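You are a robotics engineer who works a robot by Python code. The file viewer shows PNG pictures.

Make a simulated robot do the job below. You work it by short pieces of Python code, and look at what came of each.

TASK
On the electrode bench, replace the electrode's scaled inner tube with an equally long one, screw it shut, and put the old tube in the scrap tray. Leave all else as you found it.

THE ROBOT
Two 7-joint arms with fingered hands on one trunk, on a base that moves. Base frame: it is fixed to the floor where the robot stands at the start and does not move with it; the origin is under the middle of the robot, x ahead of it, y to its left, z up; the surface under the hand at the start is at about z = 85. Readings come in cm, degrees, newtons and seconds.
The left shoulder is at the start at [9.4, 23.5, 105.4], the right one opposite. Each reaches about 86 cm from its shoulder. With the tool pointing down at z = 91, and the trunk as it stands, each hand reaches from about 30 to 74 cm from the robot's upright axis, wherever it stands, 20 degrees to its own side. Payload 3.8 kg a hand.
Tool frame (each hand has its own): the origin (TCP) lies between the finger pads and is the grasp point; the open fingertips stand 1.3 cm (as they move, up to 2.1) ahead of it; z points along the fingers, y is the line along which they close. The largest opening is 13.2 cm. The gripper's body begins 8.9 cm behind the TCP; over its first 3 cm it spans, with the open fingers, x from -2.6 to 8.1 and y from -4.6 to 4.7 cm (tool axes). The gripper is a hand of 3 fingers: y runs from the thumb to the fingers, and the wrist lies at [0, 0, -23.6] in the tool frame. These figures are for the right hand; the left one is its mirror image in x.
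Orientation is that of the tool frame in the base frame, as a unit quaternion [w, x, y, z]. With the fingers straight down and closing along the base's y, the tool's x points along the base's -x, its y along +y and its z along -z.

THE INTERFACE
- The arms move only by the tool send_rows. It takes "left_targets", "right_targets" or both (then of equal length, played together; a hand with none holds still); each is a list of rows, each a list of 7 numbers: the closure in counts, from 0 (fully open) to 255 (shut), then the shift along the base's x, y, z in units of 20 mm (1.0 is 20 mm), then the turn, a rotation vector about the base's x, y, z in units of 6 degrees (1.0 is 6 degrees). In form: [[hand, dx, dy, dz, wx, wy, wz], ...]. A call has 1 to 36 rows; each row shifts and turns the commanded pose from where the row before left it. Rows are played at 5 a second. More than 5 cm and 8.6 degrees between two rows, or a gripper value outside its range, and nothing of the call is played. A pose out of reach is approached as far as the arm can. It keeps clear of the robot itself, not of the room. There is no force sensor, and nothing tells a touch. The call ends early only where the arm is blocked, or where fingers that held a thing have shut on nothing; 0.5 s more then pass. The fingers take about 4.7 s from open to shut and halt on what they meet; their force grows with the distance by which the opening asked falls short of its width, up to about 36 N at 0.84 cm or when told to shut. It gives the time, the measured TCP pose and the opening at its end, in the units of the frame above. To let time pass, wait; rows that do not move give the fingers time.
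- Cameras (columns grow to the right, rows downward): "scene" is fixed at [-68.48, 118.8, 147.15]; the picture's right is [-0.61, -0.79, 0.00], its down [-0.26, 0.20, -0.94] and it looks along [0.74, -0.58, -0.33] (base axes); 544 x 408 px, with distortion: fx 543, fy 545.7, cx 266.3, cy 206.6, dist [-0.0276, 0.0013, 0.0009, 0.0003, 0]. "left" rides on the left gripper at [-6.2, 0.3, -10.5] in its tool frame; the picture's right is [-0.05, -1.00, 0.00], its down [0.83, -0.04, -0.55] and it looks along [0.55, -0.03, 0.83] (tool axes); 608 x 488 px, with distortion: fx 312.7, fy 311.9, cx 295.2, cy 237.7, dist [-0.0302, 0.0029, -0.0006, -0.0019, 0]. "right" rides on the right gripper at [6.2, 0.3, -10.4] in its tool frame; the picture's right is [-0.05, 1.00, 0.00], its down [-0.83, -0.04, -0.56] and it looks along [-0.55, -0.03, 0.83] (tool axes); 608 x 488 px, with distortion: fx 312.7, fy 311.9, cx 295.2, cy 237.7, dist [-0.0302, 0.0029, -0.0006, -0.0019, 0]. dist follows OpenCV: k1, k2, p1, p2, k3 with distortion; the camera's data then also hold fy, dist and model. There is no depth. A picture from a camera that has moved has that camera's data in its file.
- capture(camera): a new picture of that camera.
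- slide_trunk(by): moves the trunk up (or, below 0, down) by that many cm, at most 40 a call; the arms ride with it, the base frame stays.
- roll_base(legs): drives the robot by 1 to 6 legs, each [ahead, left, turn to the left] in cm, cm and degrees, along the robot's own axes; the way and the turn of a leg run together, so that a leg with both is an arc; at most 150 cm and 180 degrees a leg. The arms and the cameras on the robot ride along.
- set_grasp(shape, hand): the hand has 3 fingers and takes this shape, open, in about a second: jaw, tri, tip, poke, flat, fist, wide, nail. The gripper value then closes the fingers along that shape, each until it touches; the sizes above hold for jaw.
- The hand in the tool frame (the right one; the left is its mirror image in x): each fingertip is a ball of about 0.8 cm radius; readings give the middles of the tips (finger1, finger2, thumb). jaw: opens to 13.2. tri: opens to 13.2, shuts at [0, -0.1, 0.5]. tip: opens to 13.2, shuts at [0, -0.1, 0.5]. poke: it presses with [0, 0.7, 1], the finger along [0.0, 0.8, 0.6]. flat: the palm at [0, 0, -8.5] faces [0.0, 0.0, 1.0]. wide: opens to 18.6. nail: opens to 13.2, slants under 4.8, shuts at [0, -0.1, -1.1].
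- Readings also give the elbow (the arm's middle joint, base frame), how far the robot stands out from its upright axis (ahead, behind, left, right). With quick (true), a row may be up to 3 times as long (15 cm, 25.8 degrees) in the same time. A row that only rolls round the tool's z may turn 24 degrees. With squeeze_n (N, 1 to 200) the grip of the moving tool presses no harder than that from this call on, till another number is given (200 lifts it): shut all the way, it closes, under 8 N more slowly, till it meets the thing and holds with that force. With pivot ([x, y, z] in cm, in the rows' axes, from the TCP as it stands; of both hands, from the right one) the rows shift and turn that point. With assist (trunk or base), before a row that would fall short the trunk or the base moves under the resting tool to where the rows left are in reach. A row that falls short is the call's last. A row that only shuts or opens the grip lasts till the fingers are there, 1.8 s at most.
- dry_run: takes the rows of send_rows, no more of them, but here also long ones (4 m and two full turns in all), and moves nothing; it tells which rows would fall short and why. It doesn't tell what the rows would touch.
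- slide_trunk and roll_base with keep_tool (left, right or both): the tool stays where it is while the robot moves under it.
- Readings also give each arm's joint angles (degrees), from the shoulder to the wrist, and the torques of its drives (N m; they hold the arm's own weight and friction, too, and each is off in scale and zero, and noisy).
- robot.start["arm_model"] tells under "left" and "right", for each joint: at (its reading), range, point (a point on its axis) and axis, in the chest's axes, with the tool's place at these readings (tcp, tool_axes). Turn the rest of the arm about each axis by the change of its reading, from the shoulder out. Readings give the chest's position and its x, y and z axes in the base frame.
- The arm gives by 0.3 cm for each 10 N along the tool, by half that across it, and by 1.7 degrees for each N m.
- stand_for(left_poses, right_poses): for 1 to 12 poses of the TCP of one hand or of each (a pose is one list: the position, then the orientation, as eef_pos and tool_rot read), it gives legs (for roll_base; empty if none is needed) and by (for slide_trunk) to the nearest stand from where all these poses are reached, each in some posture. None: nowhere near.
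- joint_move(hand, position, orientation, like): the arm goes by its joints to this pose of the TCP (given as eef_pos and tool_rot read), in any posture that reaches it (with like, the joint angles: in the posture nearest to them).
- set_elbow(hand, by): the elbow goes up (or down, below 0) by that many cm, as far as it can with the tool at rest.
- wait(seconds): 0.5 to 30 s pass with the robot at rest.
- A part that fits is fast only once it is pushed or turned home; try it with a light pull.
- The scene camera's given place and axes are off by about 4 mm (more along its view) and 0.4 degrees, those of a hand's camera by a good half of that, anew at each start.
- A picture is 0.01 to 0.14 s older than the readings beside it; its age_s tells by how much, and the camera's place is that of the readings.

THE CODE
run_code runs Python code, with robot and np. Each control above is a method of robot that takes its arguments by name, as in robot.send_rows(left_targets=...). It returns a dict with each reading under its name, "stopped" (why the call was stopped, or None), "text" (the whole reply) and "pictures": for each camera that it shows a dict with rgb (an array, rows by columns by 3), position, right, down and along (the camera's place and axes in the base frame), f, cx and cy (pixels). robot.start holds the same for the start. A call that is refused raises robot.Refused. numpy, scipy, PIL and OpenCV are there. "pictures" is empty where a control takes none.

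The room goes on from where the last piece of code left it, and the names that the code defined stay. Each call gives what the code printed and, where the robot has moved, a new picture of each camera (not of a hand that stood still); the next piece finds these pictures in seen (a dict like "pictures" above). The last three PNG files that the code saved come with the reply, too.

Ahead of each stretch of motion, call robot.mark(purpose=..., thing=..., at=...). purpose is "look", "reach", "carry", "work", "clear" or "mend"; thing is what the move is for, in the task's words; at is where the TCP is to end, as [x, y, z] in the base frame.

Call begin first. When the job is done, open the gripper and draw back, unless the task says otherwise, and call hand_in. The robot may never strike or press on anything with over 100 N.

Request:
begin()

```text
The code runs in /workdir/runs/start0.
time: 0.0
left_eef_pos: [45.49, 28.93, 102.87]
left_tool_rot: [0.001, 0.0, 1.0, 0.001]
left_opening: 13.2
left_shape: jaw
left_fingertips: [[-1.19, 7.43, 0.44], [1.19, 7.41, 0.47], [-0.04, -7.53, 0.34]]
left_joint angles: [111.9, 84.6, -46.4, 105.9, -69.7, 115.2, -35.3]
left_joint torques: [10.91, 3.98, 5.74, -1.74, -0.02, 0.04, 0.01]
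left_elbow: [27.86, 49.1, 112.83]
right_eef_pos: [43.35, -7.15, 102.63]
right_tool_rot: [-0.001, 0.0, 1.0, 0.0]
right_opening: 13.2
right_shape: jaw
right_fingertips: [[1.21, 7.34, 0.49], [-1.18, 7.38, 0.5], [0.01, -7.46, 0.38]]
right_joint angles: [122.1, 50.2, -49.1, 104.1, 108.0, -115.2, -2.6]
right_joint torques: [15.63, 4.5, 5.9, -1.99, 0.13, 0.03, -0.16]
right_elbow: [39.53, -33.39, 112.41]
trunk travel left (down, up): [-35.0, 13.1]
robot x, y, heading: [-0.18, 0.05, -0.2]
stands out: [54.2, 28.0, 56.2, 40.3]
chest position: [4.66, 0.02, 104.93]
chest axes: [[0.8742, 0.0, -0.4856], [0.0, 1.0, 0.0], [0.4856, 0.0, 0.8742]]
at 0 s; pictures: scene, right, left
```

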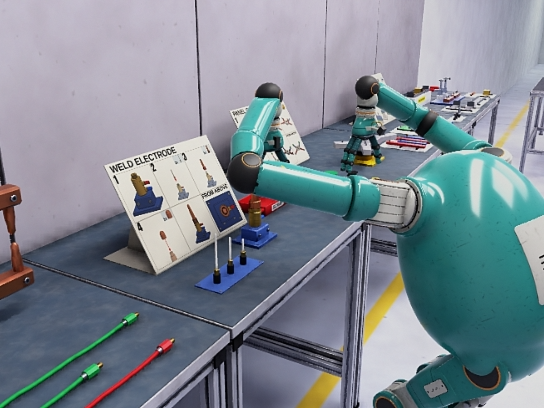

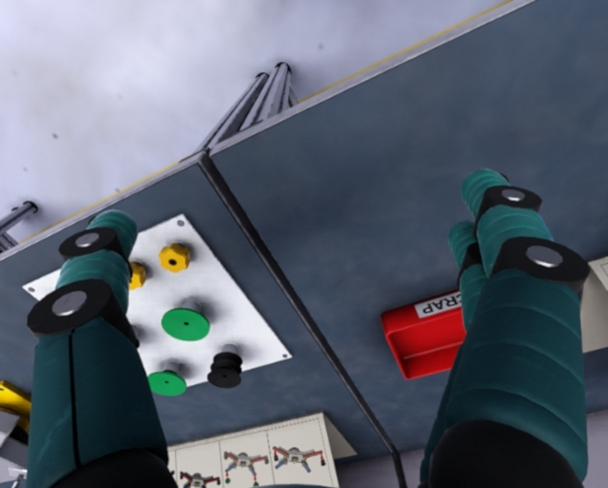

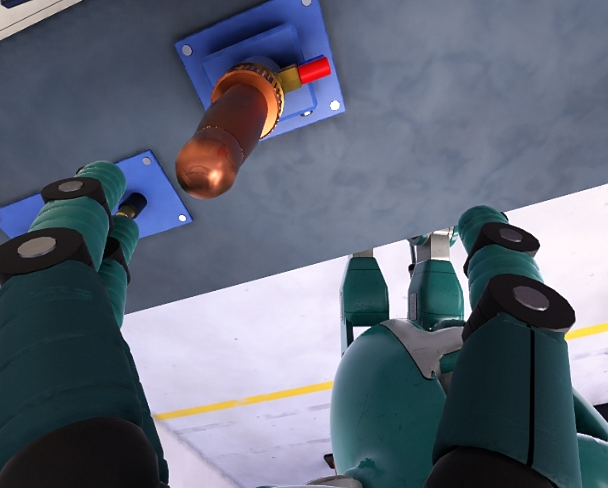

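```python
import cv2
from PIL import Image
print(robot.start.keys())
for k,v in robot.start['pictures'].items():
    print(k,{a:b for a,b in v.items() if a!='rgb'})
print(robot.start['arm_model'])
def crop(img,x0,y0,x1,y1,s,name):
    im=Image.fromarray(img[y0:y1,x0:x1]).resize((int((x1-x0)*s),int((y1-y0)*s)),Image.LANCZOS); im.save(name)
sc=robot.start['pictures']['scene']['rgb']
crop(sc,95,120,295,300,6,'a.png')
crop(sc,0,0,544,408,2.5,'b.png')
```

```text
dict_keys(['stopped', 'text', 'time', 'left_eef_pos', 'left_tool_rot', 'left_opening', 'left_shape', 'left_fingertips', 'left_joint angles', 'left_joint torques', 'left_elbow', 'right_eef_pos', 'right_tool_rot', 'right_opening', 'right_shape', 'right_fingertips', 'right_joint angles', 'right_joint torques', 'right_elbow', 'trunk travel left (down, up)', 'robot x, y, heading', 'stands out', 'chest position', 'chest axes', 'pictures', 'arm_model'])
scene {'position': array([-68.48, 118.8 , 147.15]), 'right': array([-0.615 , -0.7885,  0.    ]), 'down': array([-0.262 ,  0.2043, -0.9432]), 'along': array([ 0.7437, -0.5801, -0.3322]), 'f': 543.0, 'cx': 266.3, 'cy': 206.6, 'fy': 545.7, 'dist': array([-0.0276,  0.0013,  0.0009,  0.0003,  0.    ]), 'model': 'radial', 'age_s': 0.078}
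right {'position': array([ 37.12,  -6.76, 112.89]), 'right': array([0.0511, 0.9987, 0.0012]), 'down': array([ 0.8301, -0.0431,  0.556 ]), 'along': array([ 0.5554, -0.0274, -0.8312]), 'f': 312.7, 'cx': 295.2, 'cy': 237.7, 'fy': 311.9, 'dist': array([-0.0302,  0.0029, -0.0006, -0.0019,  0.    ]), 'model': 'radial', 'age_s': 0.094}
left {'position': array([ 51.65,  29.36, 113.35]), 'right': array([ 5.200e-02, -9.987e-01,  4.000e-04]), 'down': array([-0.8297, -0.0429,  0.5564]), 'along': array([-0.5557, -0.0293, -0.8309]), 'f': 312.7, 'cx': 295.2, 'cy': 237.7, 'fy': 311.9, 'dist': array([-0.0302,  0.0029, -0.0006, -0.0019,  0.    ]), 'model': 'radial', 'age_s': 0.07}
{'left': {'at': [111.91, 84.58, -46.37, 105.89, -69.75, 115.16, -35.35], 'range': [[-66.0, 170.0], [-23.0, 147.0], [-147.0, 147.0], [2.0, 144.0], [-164.0, 164.0], [-115.0, 115.0], [-172.0, 172.0]], 'point': [[2.0, 17.39, 0.0], [3.89, 23.46, 2.68], [7.34, 31.58, 6.64], [16.46, 48.97, 18.16], [20.16, 43.89, 25.91], [25.24, 28.95, 38.58], [27.91, 28.95, 33.77]], 'axis': [[0.0, -0.9553, -0.2955], [-0.3732, -0.2742, 0.8863], [-0.3567, -0.8395, -0.4099], [0.8611, -0.1252, -0.4928], [-0.2509, 0.7383, -0.626], [0.713, 0.5784, 0.3964], [-0.486, 0.0001, 0.874]], 'slides': [False, False, False, False, False, False, False], 'tcp': [36.72, 28.95, 17.92], 'tool_axes': [[-0.874, 0.0002, -0.486], [0.0002, 1.0, 0.0], [0.486, -0.0001, -0.874]]}, 'right': {'at': [122.11, 50.23, -49.15, 104.11, 108.03, -115.17, -2.56], 'range': [[-66.0, 170.0], [-23.0, 147.0], [-147.0, 147.0], [2.0, 144.0], [-164.0, 164.0], [-115.0, 115.0], [-172.0, 172.0]], 'point': [[2.0, -17.39, 0.0], [3.73, -23.37, 2.98], [10.6, -27.13, 8.66], [26.63, -33.45, 23.54], [27.03, -25.35, 29.35], [23.56, -7.06, 37.27], [26.23, -7.06, 32.46]], 'axis': [[0.0, -0.9553,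 0.2955], [0.5316, -0.2503, -0.8092], [0.7101, -0.3891, 0.5868], [-0.7041, -0.3906, 0.593], [-0.1716, 0.904, 0.3916], [0.8731, -0.0446, 0.4855], [0.486, 0.0005, -0.874]], 'slides': [False, False, False, False, False, False, False], 'tcp': [35.04, -7.05, 16.62], 'tool_axes': [[-0.874, -0.0001, -0.486], [-0.0003, 1.0, 0.0004], [0.486, 0.0005, -0.874]]}}
at 0 s; pictures: a.png, b.png
```

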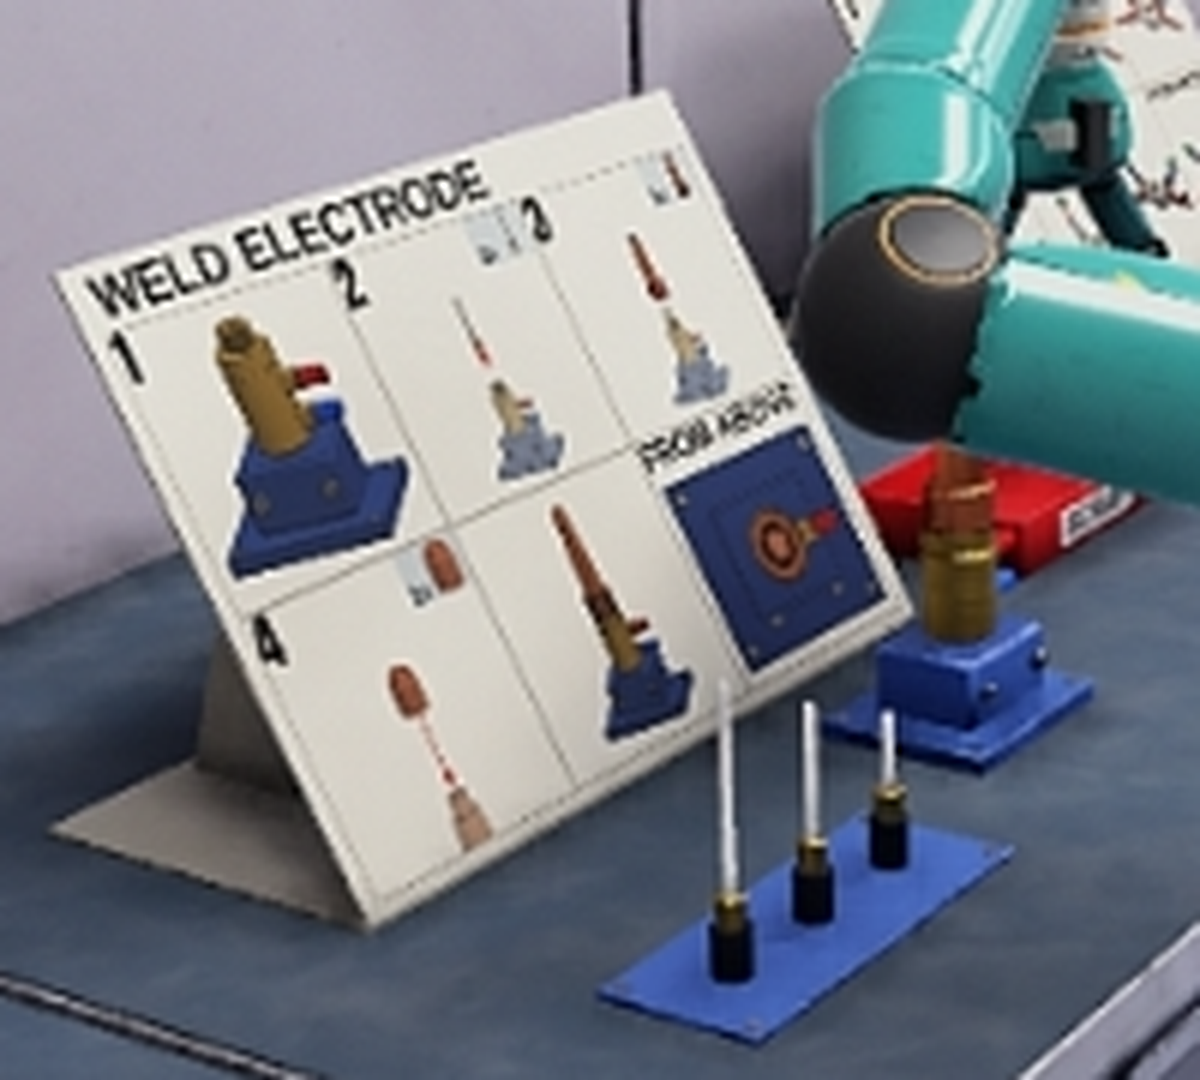

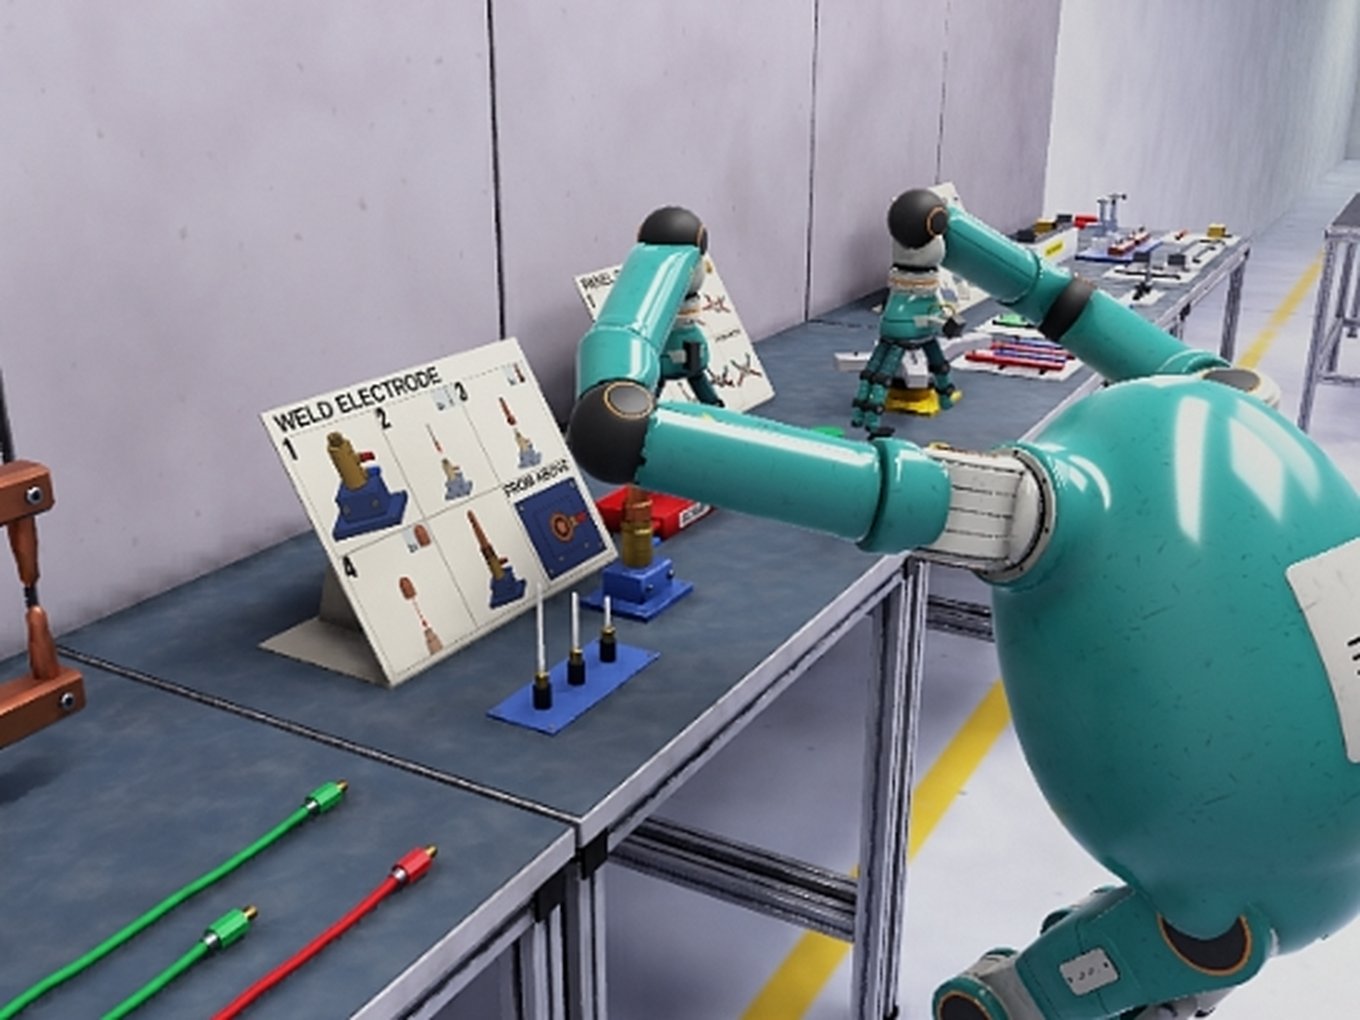

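```python
from scipy.spatial.transform import Rotation as Rot
def K(p): return np.array([[p['f'],0,p['cx']],[0,p.get('fy',p['f']),p['cy']],[0,0,1.]])
def Rc(p): return np.array([p['right'],p['down'],p['along']],float)
def ray(p,u,v):
    n=cv2.undistortPoints(np.array([[[u,v]]],float),K(p),np.array(p['dist'],float))[0,0]
    d=Rc(p).T@np.array([n[0],n[1],1]); return np.array(p['position'],float),d/np.linalg.norm(d)
def onz(p,u,v,z):
    o,d=ray(p,u,v); return o+d*(z-o[2])/d[2]
def proj(p,X):
    X=np.atleast_2d(np.array(X,float)); c=(X-p['position'])@Rc(p).T
    uv,_=cv2.projectPoints(c,np.zeros(3),np.zeros(3),K(p),np.array(p['dist'],float)); return uv[:,0].squeeze()
def tri(obs):
    A=np.zeros((3,3));b=np.zeros(3);rs=[]
    for p,u,v in obs:
        o,d=ray(p,u,v);M=np.eye(3)-np.outer(d,d);A+=M;b+=M@o;rs.append((o,M))
    X=np.linalg.solve(A,b); return X,[np.linalg.norm(M@(X-o)) for o,M in rs]
np.set_printoptions(precision=2,suppress=True,linewidth=160)
P0=robot.start['pictures']
def avg(cam,n=6):
    ims=[]
    for i in range(n):
        r=robot.capture(camera=cam); p=r['pictures'][cam]; ims.append(p['rgb'].astype(float))
    p=dict(p); p['rgb']=np.clip(np.mean(ims,0),0,255).astype(np.uint8); return p
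S0=avg('scene');L0=avg('left');R0=avg('right')
from PIL import ImageDraw
def cropg(p,x0,y0,x1,y1,s,name,step=20,pts=None):
    img=p['rgb']
    im=Image.fromarray(img[y0:y1,x0:x1]).resize((int((x1-x0)*s),int((y1-y0)*s)),Image.BICUBIC)
    d=ImageDraw.Draw(im)
    for x in range((x0//step+1)*step,x1,step):
        X=(x-x0+.5)*s; d.line([X,0,X,10],fill=(255,255,0)); d.text((X+2,10),str(x),fill=(255,255,0))
    for y in range((y0//step+1)*step,y1,step):
        Y=(y-y0+.5)*s; d.line([0,Y,10,Y],fill=(255,255,0)); d.text((12,Y-4),str(y),fill=(255,255,0))
    if pts is not None:
        for u,v in np.atleast_2d(pts):
            X=(u-x0+.5)*s;Y=(v-y0+.5)*s; d.ellipse([X-1.5,Y-1.5,X+1.5,Y+1.5],fill=(0,255,0))
    im.save(name)
cropg(S0,185,185,295,300,10,'a.png',10)
cropg(L0,0,0,370,260,3.5,'b.png')
cropg(S0,100,130,250,280,8,'c.png',10)
```

```text
at 0 s; pictures: a.png, b.png, c.png
```

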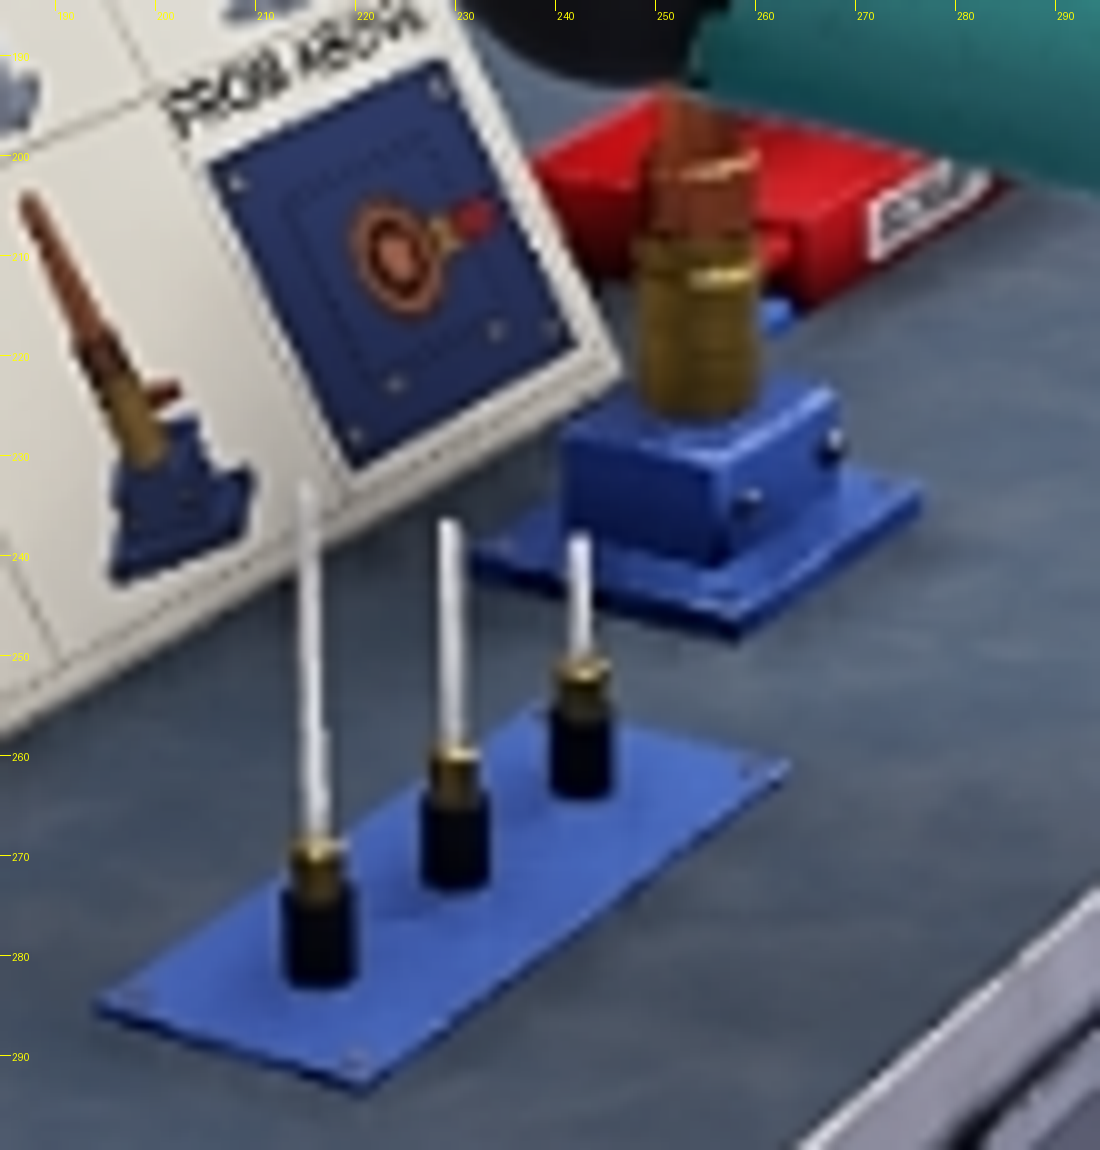

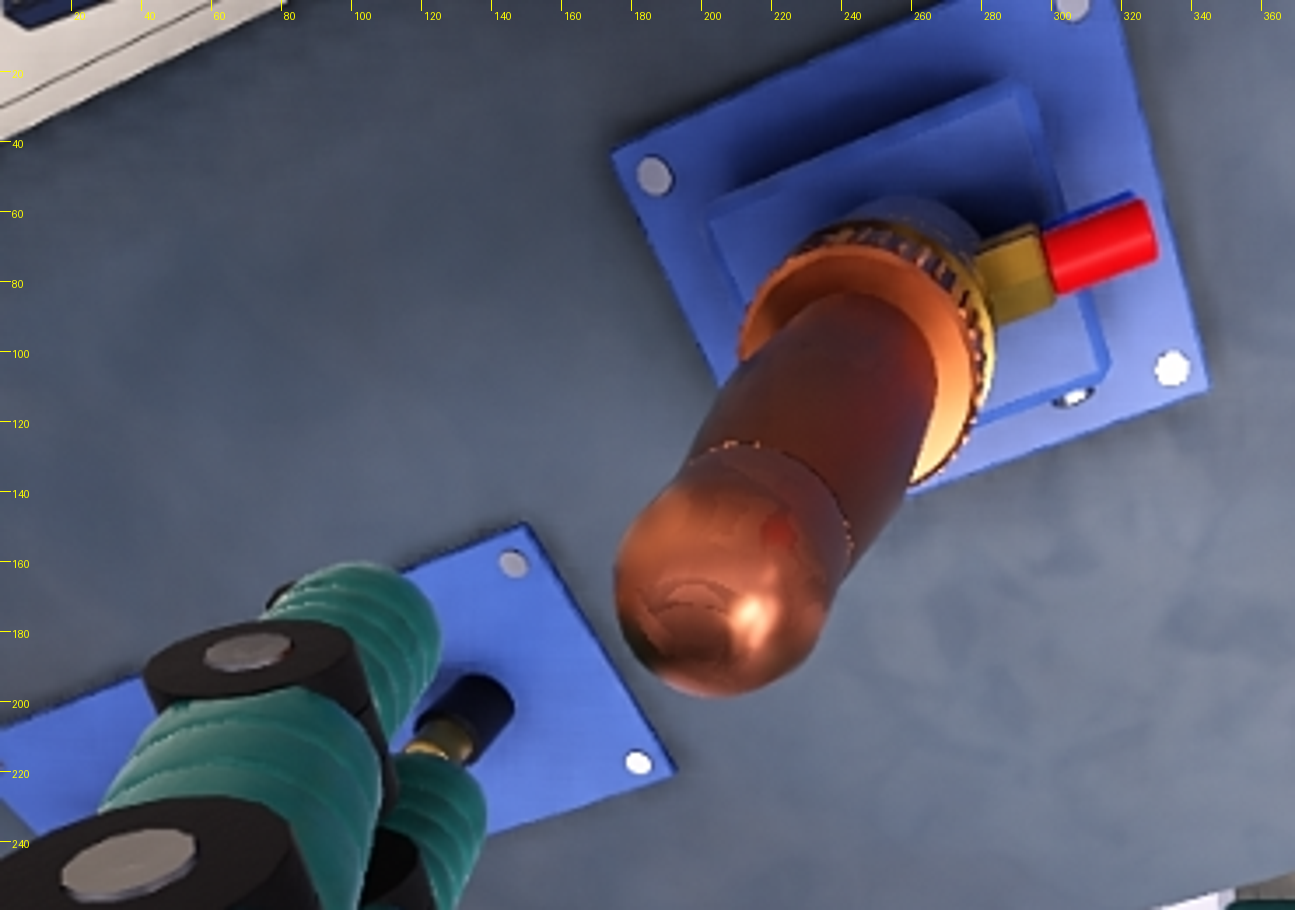

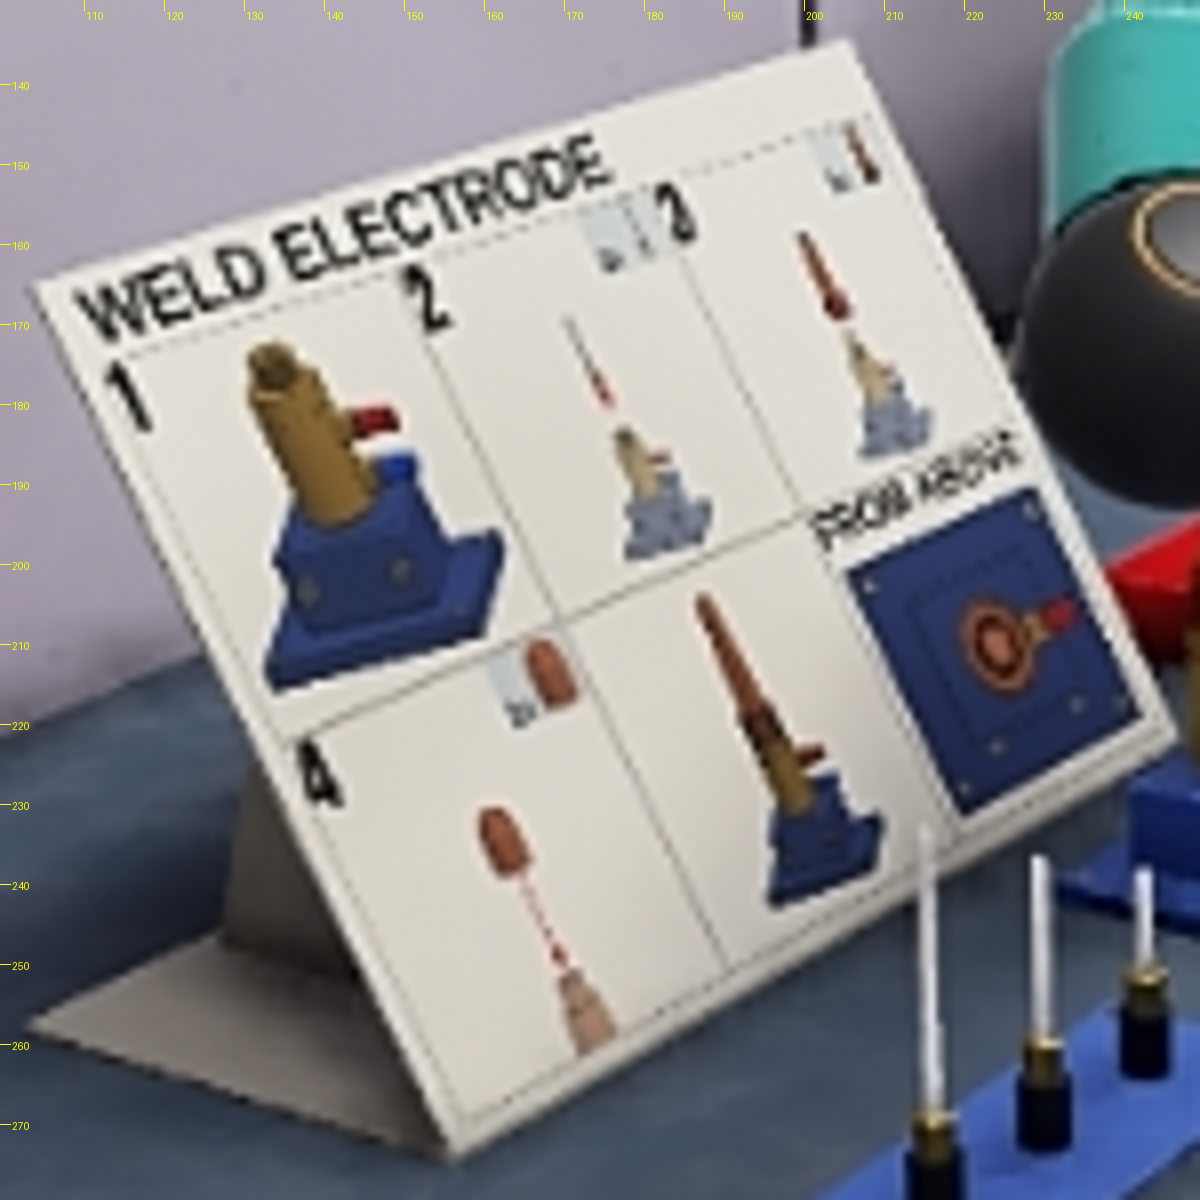

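```python
print('plate near-right',tri([(L0,345,110),(S0,276.5,233.2)]))
print('rack near-right',tri([(L0,193,220),(S0,263.5,260.7)]))
print('rack far-right',tri([(L0,149.5,149),(S0,238,255)]))
print('rack screw',tri([(L0,181.8,217.5),(S0,259,261)]))
print('plate far-left screw',tri([(L0,186.5,49.5),(S0,234.8,239.1)]))
for nm,uv in dict(pnr=(345,110),pfl=(174.3,42.3),s1=(186.5,49.5),s2=(334.3,104.7),s3=(306,1),rnr=(193,220),rfr=(149.5,149)).items():
    print(nm,onz(L0,*uv,85.6))
print('edge',onz(L0,130,313,85),onz(L0,600,186,85))
for nm,uv in dict(t1=(216.3,281.7),t2=(230,272),t3=(242.5,263)).items(): print(nm,onz(S0,*uv,85.3))
print('tray',[onz(R0,*uv,88) for uv in [(381,314),(405,379),(460,292),(455,368)]])
cropg(R0,300,200,608,488,4,'a.png')
```

```text
plate near-right (array([46.54, 25.13, 86.68]), [np.float64(0.11500235613788315), np.float64(0.1150023561378664)])
rack near-right (array([35.03, 38.92, 86.01]), [np.float64(0.06375578841716874), np.float64(0.0637557884171628)])
rack far-right (array([42.23, 41.99, 85.89]), [np.float64(0.14978921893020267), np.float64(0.14978921893022668)])
rack screw (array([35.38, 40.04, 86.12]), [np.float64(0.1469261327329523), np.float64(0.14692613273293711)])
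plate far-left screw (array([50.23, 37.42, 86.69]), [np.float64(0.18527941791687427), np.float64(0.18527941791687877)])
pnr [46.26 24.86 85.6 ]
pfl [50.49 38.46 85.6 ]
s1 [50.05 37.59 85.6 ]
s2 [46.63 25.81 85.6 ]
s3 [53.54 28.65 85.6 ]
rnr [34.74 39.01 85.6 ]
rfr [42.05 41.99 85.6 ]
edge [19.63 49.4  85.  ] [40.57 -2.19 85.  ]
t1 [33.83 54.64 85.3 ]
t2 [36.18 48.95 85.3 ]
t3 [38.55 43.32 85.3 ]
tray [array([64.87,  1.77, 88.  ]), array([78.37,  6.57, 88.  ]), array([61.89, 10.16, 88.  ]), array([76.24, 13.07, 88.  ])]
at 0 s; pictures: a.png
```

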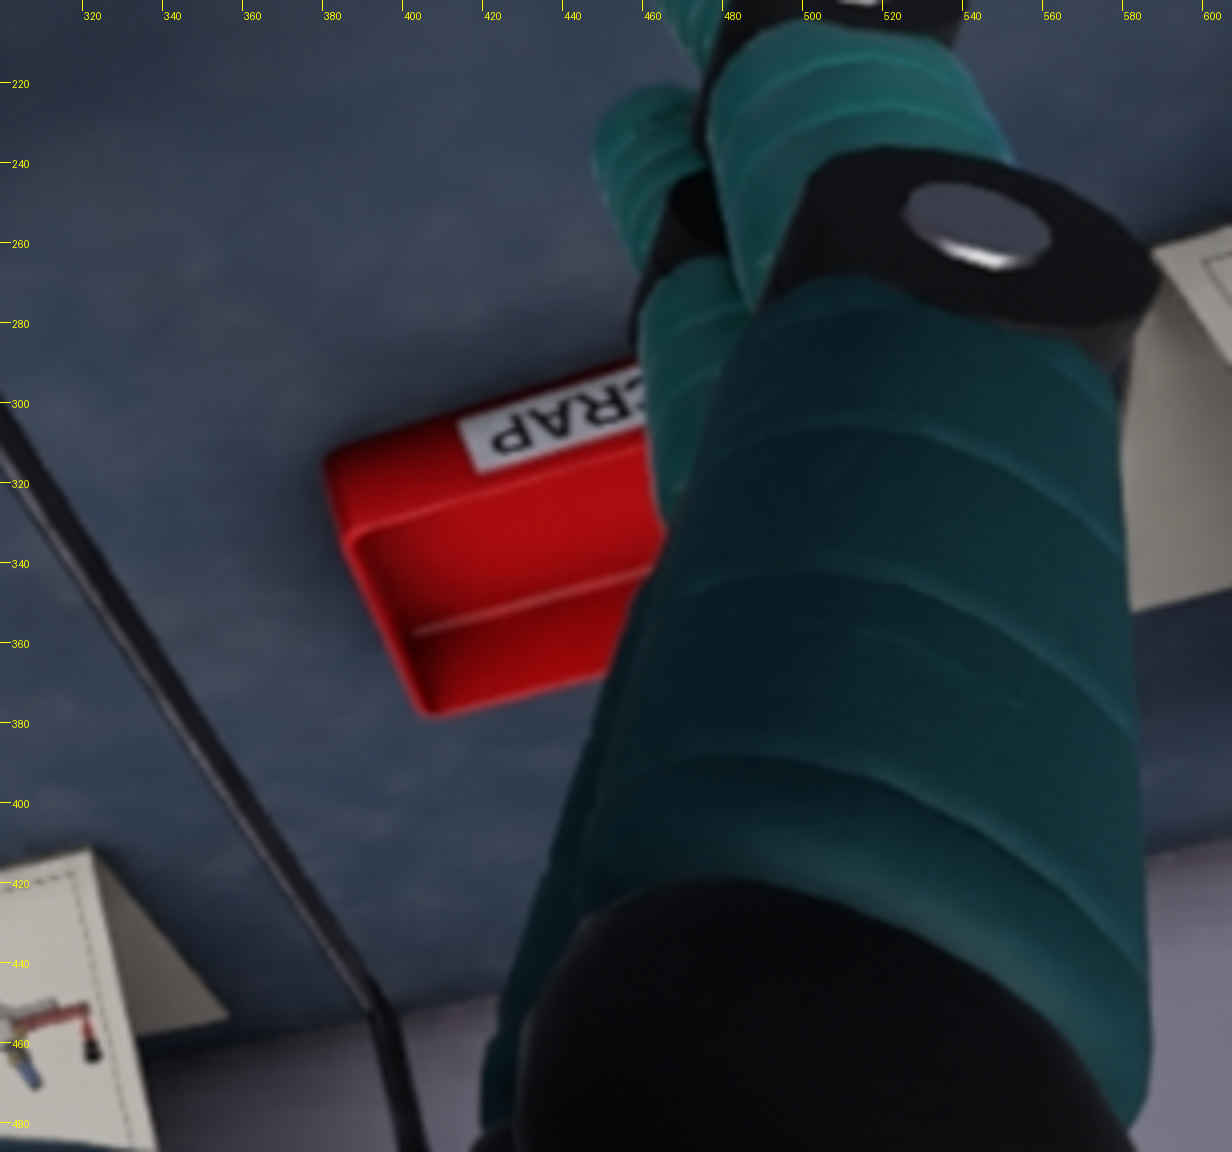

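```python
def zat(p,u,v,xy):
    o,d=ray(p,u,v); t=np.dot(np.array(xy)-o[:2],d[:2])/np.dot(d[:2],d[:2]); X=o+t*d; return X
for z in (86,86.3,86.7):
    print(z,(onz(L0,186.5,49.5,z)+onz(L0,334.3,104.7,z))/2,np.linalg.norm(onz(L0,345,110,z)-onz(L0,174.3,42.3,z))/2**.5, np.linalg.norm(onz(L0,186.5,49.5,z)-onz(L0,306,1,z)),np.linalg.norm(onz(L0,334.3,104.7,z)-onz(L0,306,1,z)))
E=np.array([48.43,31.6])
for nm,uv in dict(blocktop=(254.3,224.5),holder_sh=(254.3,210.5),nutbot=(254.3,206.5),nuttop=(254.3,200)).items(): print(nm,zat(S0,*uv,E))
print('capcenter',zat(L0,206,168,E),'nuttop center',zat(L0,244.5,105,E))
def circ(c,r,n=60):
    a=np.linspace(0,2*np.pi,n,endpoint=False); return np.c_[c[0]+r*np.cos(a),c[1]+r*np.sin(a),np.full(n,c[2])]
for nm,b,t,bt in [('t1',(216.3,281.7),(215,232.5),(216.2,269.3)),('t2',(230,272),(229.3,236.5),(230,259.6)),('t3',(242.5,263),(242.4,238),(242.6,251))]:
    B=onz(S0,*b,85.9); print(nm,B,zat(S0,*t,B[:2]),zat(S0,*bt,B[:2]))
cropg(L0,160,40,340,210,7,'a.png',10)
```

```text
86 [48.39 31.67 86.  ] 9.927858965649015 9.466173301566563 7.361340392293108
86.3 [48.43 31.64 86.3 ] 9.818961061089796 9.36233959076328 7.280594428209452
86.7 [48.47 31.61 86.7 ] 9.67376385501083 9.223894643025554 7.1729331427645775
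blocktop [48.61 31.85 90.36]
holder_sh [48.6  31.82 94.62]
nutbot [48.59 31.82 95.83]
nuttop [48.58 31.8  97.77]
capcenter [ 48.42  31.59 105.33] nuttop center [48.47 31.66 97.13]
t1 [32.84 55.26 85.9 ] [32.79 55.18 98.79] [32.79 55.19 89.23]
t2 [35.16 49.62 85.9 ] [35.14 49.59 95.58] [35.12 49.56 89.33]
t3 [37.51 44.05 85.9 ] [37.47 43.98 92.97] [37.47 43.99 89.32]
at 0 s; pictures: a.png
```

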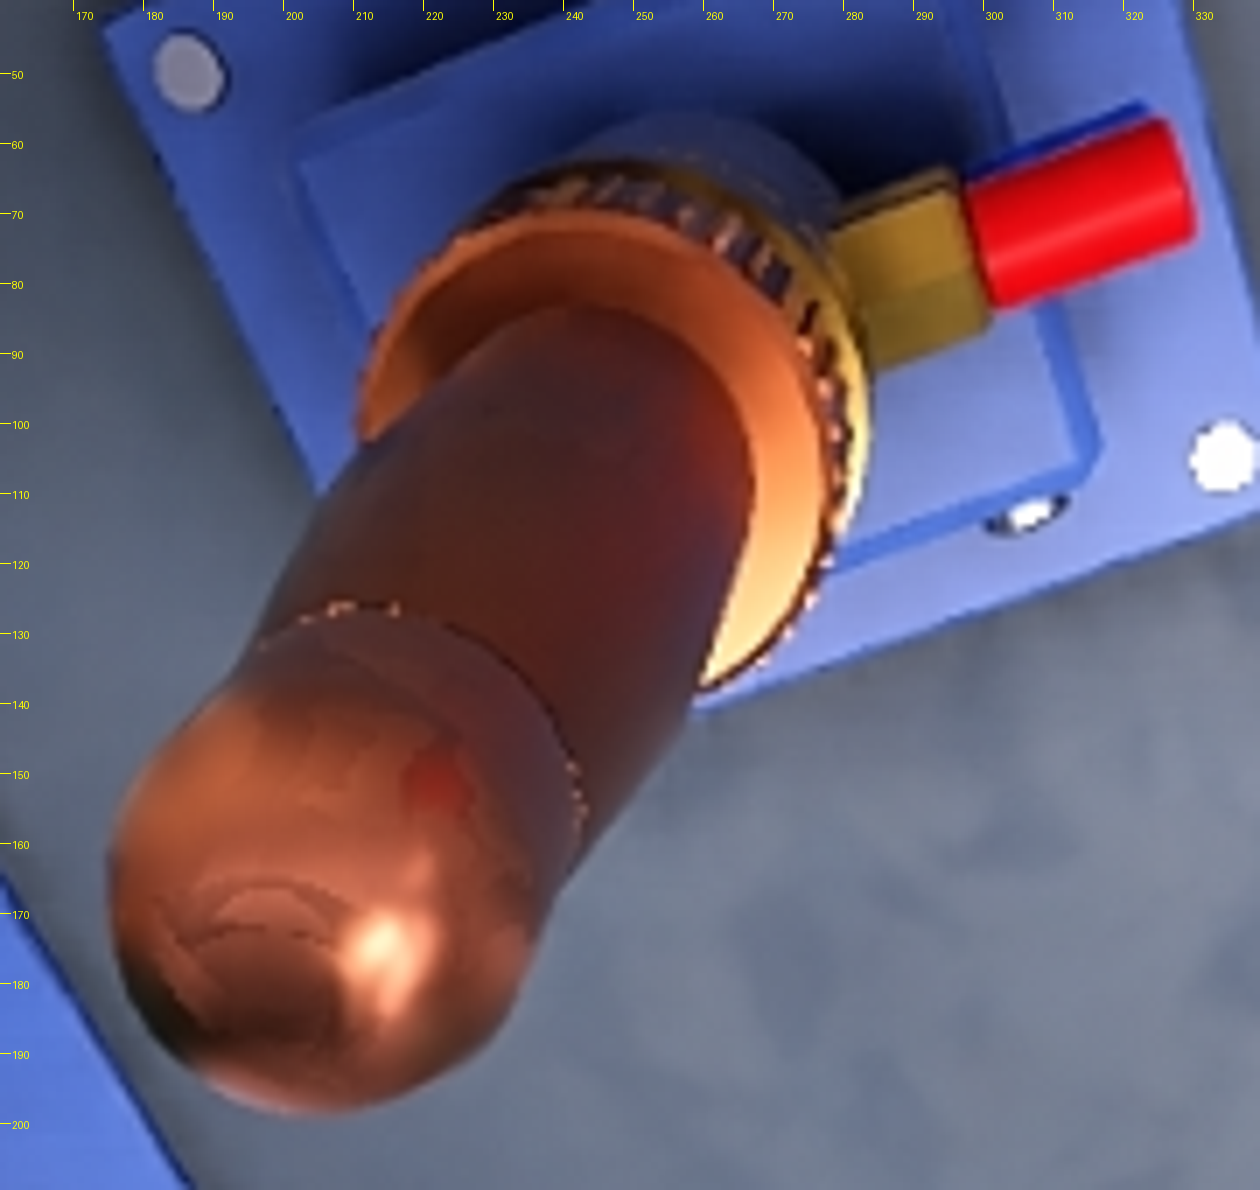

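```python
def q2R(q): return Rot.from_quat([q[1],q[2],q[3],q[0]])
def R2q(R):
    q=R.as_quat(); return [float(q[3]),float(q[0]),float(q[1]),float(q[2])]
Rdown=q2R([0,0,1,0])
def Rz(a): return Rot.from_euler('z',a,degrees=True)
def Rside(hand,az,pitch):
    a=np.radians(az);p=np.radians(pitch)
    z=np.array([np.cos(a)*np.cos(p),np.sin(a)*np.cos(p),-np.sin(p)])
    up=np.array([np.cos(a)*np.sin(p),np.sin(a)*np.sin(p),np.cos(p)])
    x=up if hand=='right' else -up
    return Rot.from_matrix(np.c_[x,np.cross(z,x),z])
def pose(p,R): return [float(v) for v in p]+R2q(R)
Lp=[pose([48.4,31.6,99.5],Rdown),pose([48.4,31.6,112],Rdown)]
r=robot.stand_for(left_poses=Lp); print(r['text'])
for az in (22,35,50,60):
  for pt in (0,20):
    Rp=[pose([48.4,31.6,101],Rside('right',az,pt)),pose([48.4,31.6,108],Rside('right',az,pt)),pose([35.2,49.6,93],Rside('right',az,pt)),pose([35.2,49.6,100],Rside('right',az,pt)),pose([68,10,92],Rside('right',22,60))]
    r=robot.stand_for(left_poses=Lp,right_poses=Rp); print(az,pt,r['text'])
print(robot.dry_run(left_targets=[[0,1.45,1.3,-1.7,0,0,0],[0,0,0,6,0,0,0]])['text'])
```

```text
legs: []
by: 0.0
22 0 legs: [[0.0, 15.0, 0.0], [0.0, 0.0, 15.0]]
by: 0.0
22 20 legs: [[0.0, 22.5, 0.0]]
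by: 10.0
35 0 legs: [[0.0, 22.5, 0.0]]
by: 0.0
35 20 legs: [[7.5, 15.0, 0.0]]
by: 10.0
50 0 legs: [[0.0, 15.0, 0.0]]
by: 0.0
50 20 legs: [[0.0, 15.0, 0.0]]
by: 0.0
60 0 legs: [[0.0, 15.0, 0.0]]
by: 0.0
60 20 legs: [[0.0, 15.0, 0.0]]
by: 0.0
every row is in reach
left fingertips at the last pose, as now bent (base frame): [[49.6, 39.0, 110.9], [47.2, 39.0, 110.9], [48.4, 24.1, 111.0]]
at 0 s; pictures: scene
```

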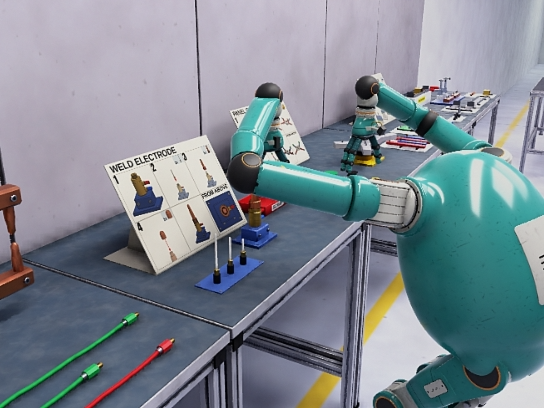

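```python
from scipy.optimize import least_squares
AM=robot.start['arm_model']
def fk(h,q):
    m=AM[h];R=np.eye(3);t=np.zeros(3);pts=[];axs=[]
    for i in range(7):
        a=np.array(m['axis'][i]);a=a/np.linalg.norm(a);p=np.array(m['point'][i])
        pts.append(R@p+t);axs.append(R@a)
        Ri=Rot.from_rotvec(a*np.radians(q[i]-m['at'][i])).as_matrix()
        t=t+R@(p-Ri@p);R=R@Ri
    return R@np.array(m['tcp'])+t,R@np.array(m['tool_axes']).T,np.array(pts),np.array(axs)
C0=np.array(robot.start['chest position']);CA0=np.array(robot.start['chest axes']).T
def chest(bx,by,hd,dz=0):
    M=Rz(hd).as_matrix(); return M@C0+[bx,by,dz],M@CA0
def ik(h,p,R,ch,q0=None,n=1):
    rg=np.array(AM[h]['range']);c,A=ch;pt=A.T@(np.array(p)-c);Rt=A.T@R.as_matrix()
    mid=rg.mean(1);hw=(rg[:,1]-rg[:,0])/2
    def f(q):
        x,M,_,_=fk(h,q); return np.r_[x-pt,20*Rot.from_matrix(M@Rt.T).as_rotvec(),0.3*((q-mid)/hw)[:6]**5]
    q0=np.clip(AM[h]['at'] if q0 is None else q0,rg[:,0]+1,rg[:,1]-1)
    s=least_squares(f,q0,bounds=(rg[:,0],rg[:,1]),max_nfev=100)
    x,M,pts,_=fk(h,s.x)
    return s.x.round(0),round(float(np.linalg.norm(s.fun[:6])),2),(A@pts[3]+c).round(0)
print('bench seam',onz(S0,232,330,85.5),onz(R0,207,152,85.5))
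print('card',onz(S0,156,274,85.5),onz(S0,246,222,85.5),onz(S0,103,258,85.5))
for st in [(0,20,0,0),(0,20,0,8),(-3,20,15,0),(-3,20,15,8),(-5,22,22,8)]:
    ch=chest(*st);print(st)
    for z in (99.2,111): print('  L',z,*ik('left',[48.4,31.6,z],Rdown,ch))
    for az,p in [(40,[48.4,31.6,100]),(40,[35.2,49.6,93]),(40,[32.8,55.2,94])]:
        print('  R',az,p,*ik('right',p,Rside('right',az,15),ch))
```

```text
bench seam [13.24 64.12 85.5 ] [ 45.8  -15.04  85.5 ]
card [46.41 64.62 85.5 ] [61.98 25.19 85.5 ] [63.9  71.52 85.5 ]
(0, 20, 0, 0)
  L 99.2 [142.  64. -88. 101. -64.  92. -23.] 0.0 [ 34.  58. 121.]
  L 111 [154.  60. -89.  85. -55. 104. -30.] 0.01 [ 32.  55. 126.]
  R 40 [48.4, 31.6, 100] [ 94.  35. -53. 134.  15. -82. 154.] 0.0 [39. -9. 95.]
  R 40 [35.2, 49.6, 93] [106.  -2. -77. 112.  -2. -96. 172.] 0.0 [36. 12. 95.]
  R 40 [32.8, 55.2, 94] [109. -12. -75.  99.  -1. -94. 172.] 0.01 [33. 17. 96.]
(0, 20, 0, 8)
  L 99.2 [133.  63. -89. 107. -71.  84. -20.] 0.0 [ 36.  59. 125.]
  L 111 [146.  63. -88.  97. -60.  96. -25.] 0.0 [ 34.  57. 130.]
  R 40 [48.4, 31.6, 100] [ 60.  12. -39. 131.  -1. -75. 118.] 0.0 [26. -4. 85.]
  R 40 [35.2, 49.6, 93] [ 81.  -4. -78. 107. -22. -86. 159.] 0.0 [30.  9. 91.]
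  R 40 [32.8, 55.2, 94] [ 96. -13. -83.  95. -13. -89. 172.] 0.01 [31. 15. 98.]
(-3, 20, 15, 0)
  L 99.2 [144.  38. -90.  75. -62.  91. -39.] 0.0 [ 28.  53. 121.]
  L 111 [156.  33. -93.  56. -53. 103. -49.] 0.01 [ 25.  49. 126.]
  R 40 [48.4, 31.6, 100] [ 68.  25. -23. 141.   9. -93. 123.] 0.01 [35. -0. 82.]
  R 40 [35.2, 49.6, 93] [ 69.  -3. -55. 119. -28. -93. 134.] 0.0 [27. 14. 80.]
  R 40 [32.8, 55.2, 94] [ 85.  -6. -61. 108. -21. -97. 149.] 0.0 [30. 19. 86.]
(-3, 20, 15, 8)
  L 99.2 [136.  38. -90.  81. -69.  84. -35.] 0.0 [ 29.  54. 125.]
  L 111 [148.  37. -90.  70. -59.  95. -41.] 0.0 [ 27.  52. 131.]
  R 40 [48.4, 31.6, 100] [ 47.   9. -20. 139.  -1. -78. 104.] 0.01 [23.  1. 82.]
  R 40 [35.2, 49.6, 93] [ 61.   2. -62. 114. -33. -82. 142.] 0.0 [25. 10. 85.]
  R 40 [32.8, 55.2, 94] [ 75.  -4. -68. 103. -28. -89. 154.] 0.0 [28. 16. 90.]
(-5, 22, 22, 8)
  L 99.2 [138.  21. -91.  61. -67.  86. -45.] 0.0 [ 26.  51. 124.]
  L 111 [150.  19. -93.  47. -57.  97. -53.] 0.0 [ 24.  47. 129.]
  R 40 [48.4, 31.6, 100] [ 42.  12.  -7. 144.   4. -79. 100.] 0.01 [22.  3. 81.]
  R 40 [35.2, 49.6, 93] [ 51.   4. -52. 122. -37. -79. 133.] 0.0 [22. 11. 82.]
  R 40 [32.8, 55.2, 94] [ 62.  -0. -58. 112. -36. -85. 142.] 0.0 [24. 16. 85.]
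at 0 s; pictures: none, as the robot has not moved
```

```python
for st in [(0,0,0,0),(0,15,0,0),(0,15,0,8),(-4,18,0,8),(0,0,20,0),(0,0,25,8),(-3,8,22,8)]:
    ch=chest(*st);print(st)
    for z in (99.2,111): print('  L',z,*ik('left',[48.4,31.6,z],Rdown,ch))
    for az,pt,p in [(50,25,[48.4,31.6,101.5]),(50,25,[48.4,31.6,106]),(50,25,[35.2,49.6,93.5]),(50,25,[32.8,55.2,96])]:
        print('  R',az,p,*ik('right',p,Rside('right',az,pt),ch))
```

```text
(0, 0, 0, 0)
  L 99.2 [139.  90. -91. 103. -68.  97. -48.] 0.0 [ 25.  49. 118.]
  L 111 [155.  84. -95.  87. -62. 111. -52.] 0.01 [ 25.  46. 123.]
  R 50 [48.4, 31.6, 101.5] [121.  14. -65.  95.  34. -65. 155.] 0.0 [ 40. -14. 106.]
  R 50 [48.4, 31.6, 106] [124.  14. -60.  92.  39. -68. 151.] 0.0 [ 40. -13. 108.]
  R 50 [35.2, 49.6, 93.5] [137. -23. -79.  56.  33. -56. 172.] 0.21 [ 27.   4. 107.]
  R 50 [32.8, 55.2, 96] [149. -23. -85.  50.  50. -43. 172.] 4.03 [ 25.   5. 112.]
(0, 15, 0, 0)
  L 99.2 [141.  71. -89. 104. -64.  93. -28.] 0.0 [ 32.  57. 120.]
  L 111 [154.  67. -90.  88. -56. 105. -34.] 0.01 [ 31.  54. 125.]
  R 50 [48.4, 31.6, 101.5] [115.  39. -63. 122.  39. -67. 157.] 0.0 [ 41. -13. 106.]
  R 50 [48.4, 31.6, 106] [119.  40. -59. 120.  46. -68. 154.] 0.0 [ 41. -13. 109.]
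  R 50 [35.2, 49.6, 93.5] [118.  -0. -75. 103.  20. -80. 172.] 0.0 [ 37.   8. 102.]
  R 50 [32.8, 55.2, 96] [126.  -9. -72.  90.  25. -78. 172.] 0.0 [ 34.  13. 105.]
(0, 15, 0, 8)
  L 99.2 [132.  71. -90. 110. -72.  85. -25.] 0.0 [ 33.  57. 125.]
  L 111 [145.  70. -89. 100. -61.  97. -30.] 0.0 [ 32.  56. 130.]
  R 50 [48.4, 31.6, 101.5] [103.  36. -67. 123.  26. -65. 157.] 0.0 [ 41. -14. 107.]
  R 50 [48.4, 31.6, 106] [110.  38. -65. 123.  33. -66. 158.] 0.0 [ 41. -14. 112.]
  R 50 [35.2, 49.6, 93.5] [107.  -2. -81. 100.   9. -77. 172.] 0.0 [ 36.   7. 104.]
  R 50 [32.8, 55.2, 96] [113. -12. -79.  88.  13. -76. 172.] 0.0 [ 33.  12. 106.]
(-4, 18, 0, 8)
  L 99.2 [133.  63. -91.  98. -71.  85. -28.] 0.0 [ 32.  56. 125.]
  L 111 [146.  62. -92.  88. -61.  96. -33.] 0.0 [ 30.  55. 130.]
  R 50 [48.4, 31.6, 101.5] [ 96.  40. -59. 120.  30. -60. 145.] 0.0 [ 35. -14. 105.]
  R 50 [48.4, 31.6, 106] [104.  43. -59. 120.  37. -61. 148.] 0.0 [ 36. -14. 110.]
  R 50 [35.2, 49.6, 93.5] [107.   6. -82. 104.  10. -73. 172.] 0.0 [ 34.   6. 104.]
  R 50 [32.8, 55.2, 96] [113.  -4. -79.  93.  14. -73. 172.] 0.0 [ 32.  12. 107.]
(0, 0, 20, 0)
  L 99.2 [142.  58. -94.  81. -64.  92. -58.] 0.0 [ 22.  45. 120.]
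  L 111 [154.  52. -99.  64. -56. 104. -67.] 0.01 [ 21.  41. 126.]
  R 50 [48.4, 31.6, 101.5] [123.  39. -73. 114.  36. -74. 172.] 0.0 [ 48. -12. 111.]
  R 50 [48.4, 31.6, 106] [126.  40. -68. 112.  42. -75. 167.] 0.0 [ 48. -12. 113.]
  R 50 [35.2, 49.6, 93.5] [120.  -3. -73.  77.  20. -77. 172.] 0.0 [ 36.   7. 103.]
  R 50 [32.8, 55.2, 96] [132. -13. -76.  56.  30. -68. 172.] 0.01 [ 30.  11. 107.]
(0, 0, 25, 8)
  L 99.2 [134.  50. -93.  81. -69.  85. -58.] 0.0 [ 22.  45. 125.]
  L 111 [146.  48. -95.  70. -60.  95. -64.] 0.0 [ 21.  42. 130.]
  R 50 [48.4, 31.6, 101.5] [108.  41. -71. 120.  22. -79. 172.] 0.0 [ 50. -10. 110.]
  R 50 [48.4, 31.6, 106] [114.  43. -70. 120.  29. -79. 172.] 0.0 [ 50. -10. 115.]
  R 50 [35.2, 49.6, 93.5] [105.  -1. -74.  79.   7. -78. 172.] 0.0 [ 37.   7. 103.]
  R 50 [32.8, 55.2, 96] [114. -11. -73.  60.  13. -72. 172.] 0.0 [ 32.  12. 107.]
(-3, 8, 22, 8)
  L 99.2 [135.  42. -93.  77. -68.  85. -51.] 0.0 [ 24.  48. 124.]
  L 111 [147.  40. -94.  65. -59.  95. -58.] 0.0 [ 22.  45. 130.]
  R 50 [48.4, 31.6, 101.5] [104.  53. -69. 128.  23. -72. 170.] 0.0 [ 47. -12. 111.]
  R 50 [48.4, 31.6, 106] [112.  56. -70. 128.  31. -72. 170.] 0.0 [ 47. -12. 115.]
  R 50 [35.2, 49.6, 93.5] [102.  10. -75.  98.   7. -83. 172.] 0.0 [ 38.   9. 102.]
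  R 50 [32.8, 55.2, 96] [109.   1. -74.  85.  11. -80. 172.] 0.0 [ 35.  13. 105.]
at 0 s; pictures: none, as the robot has not moved
```

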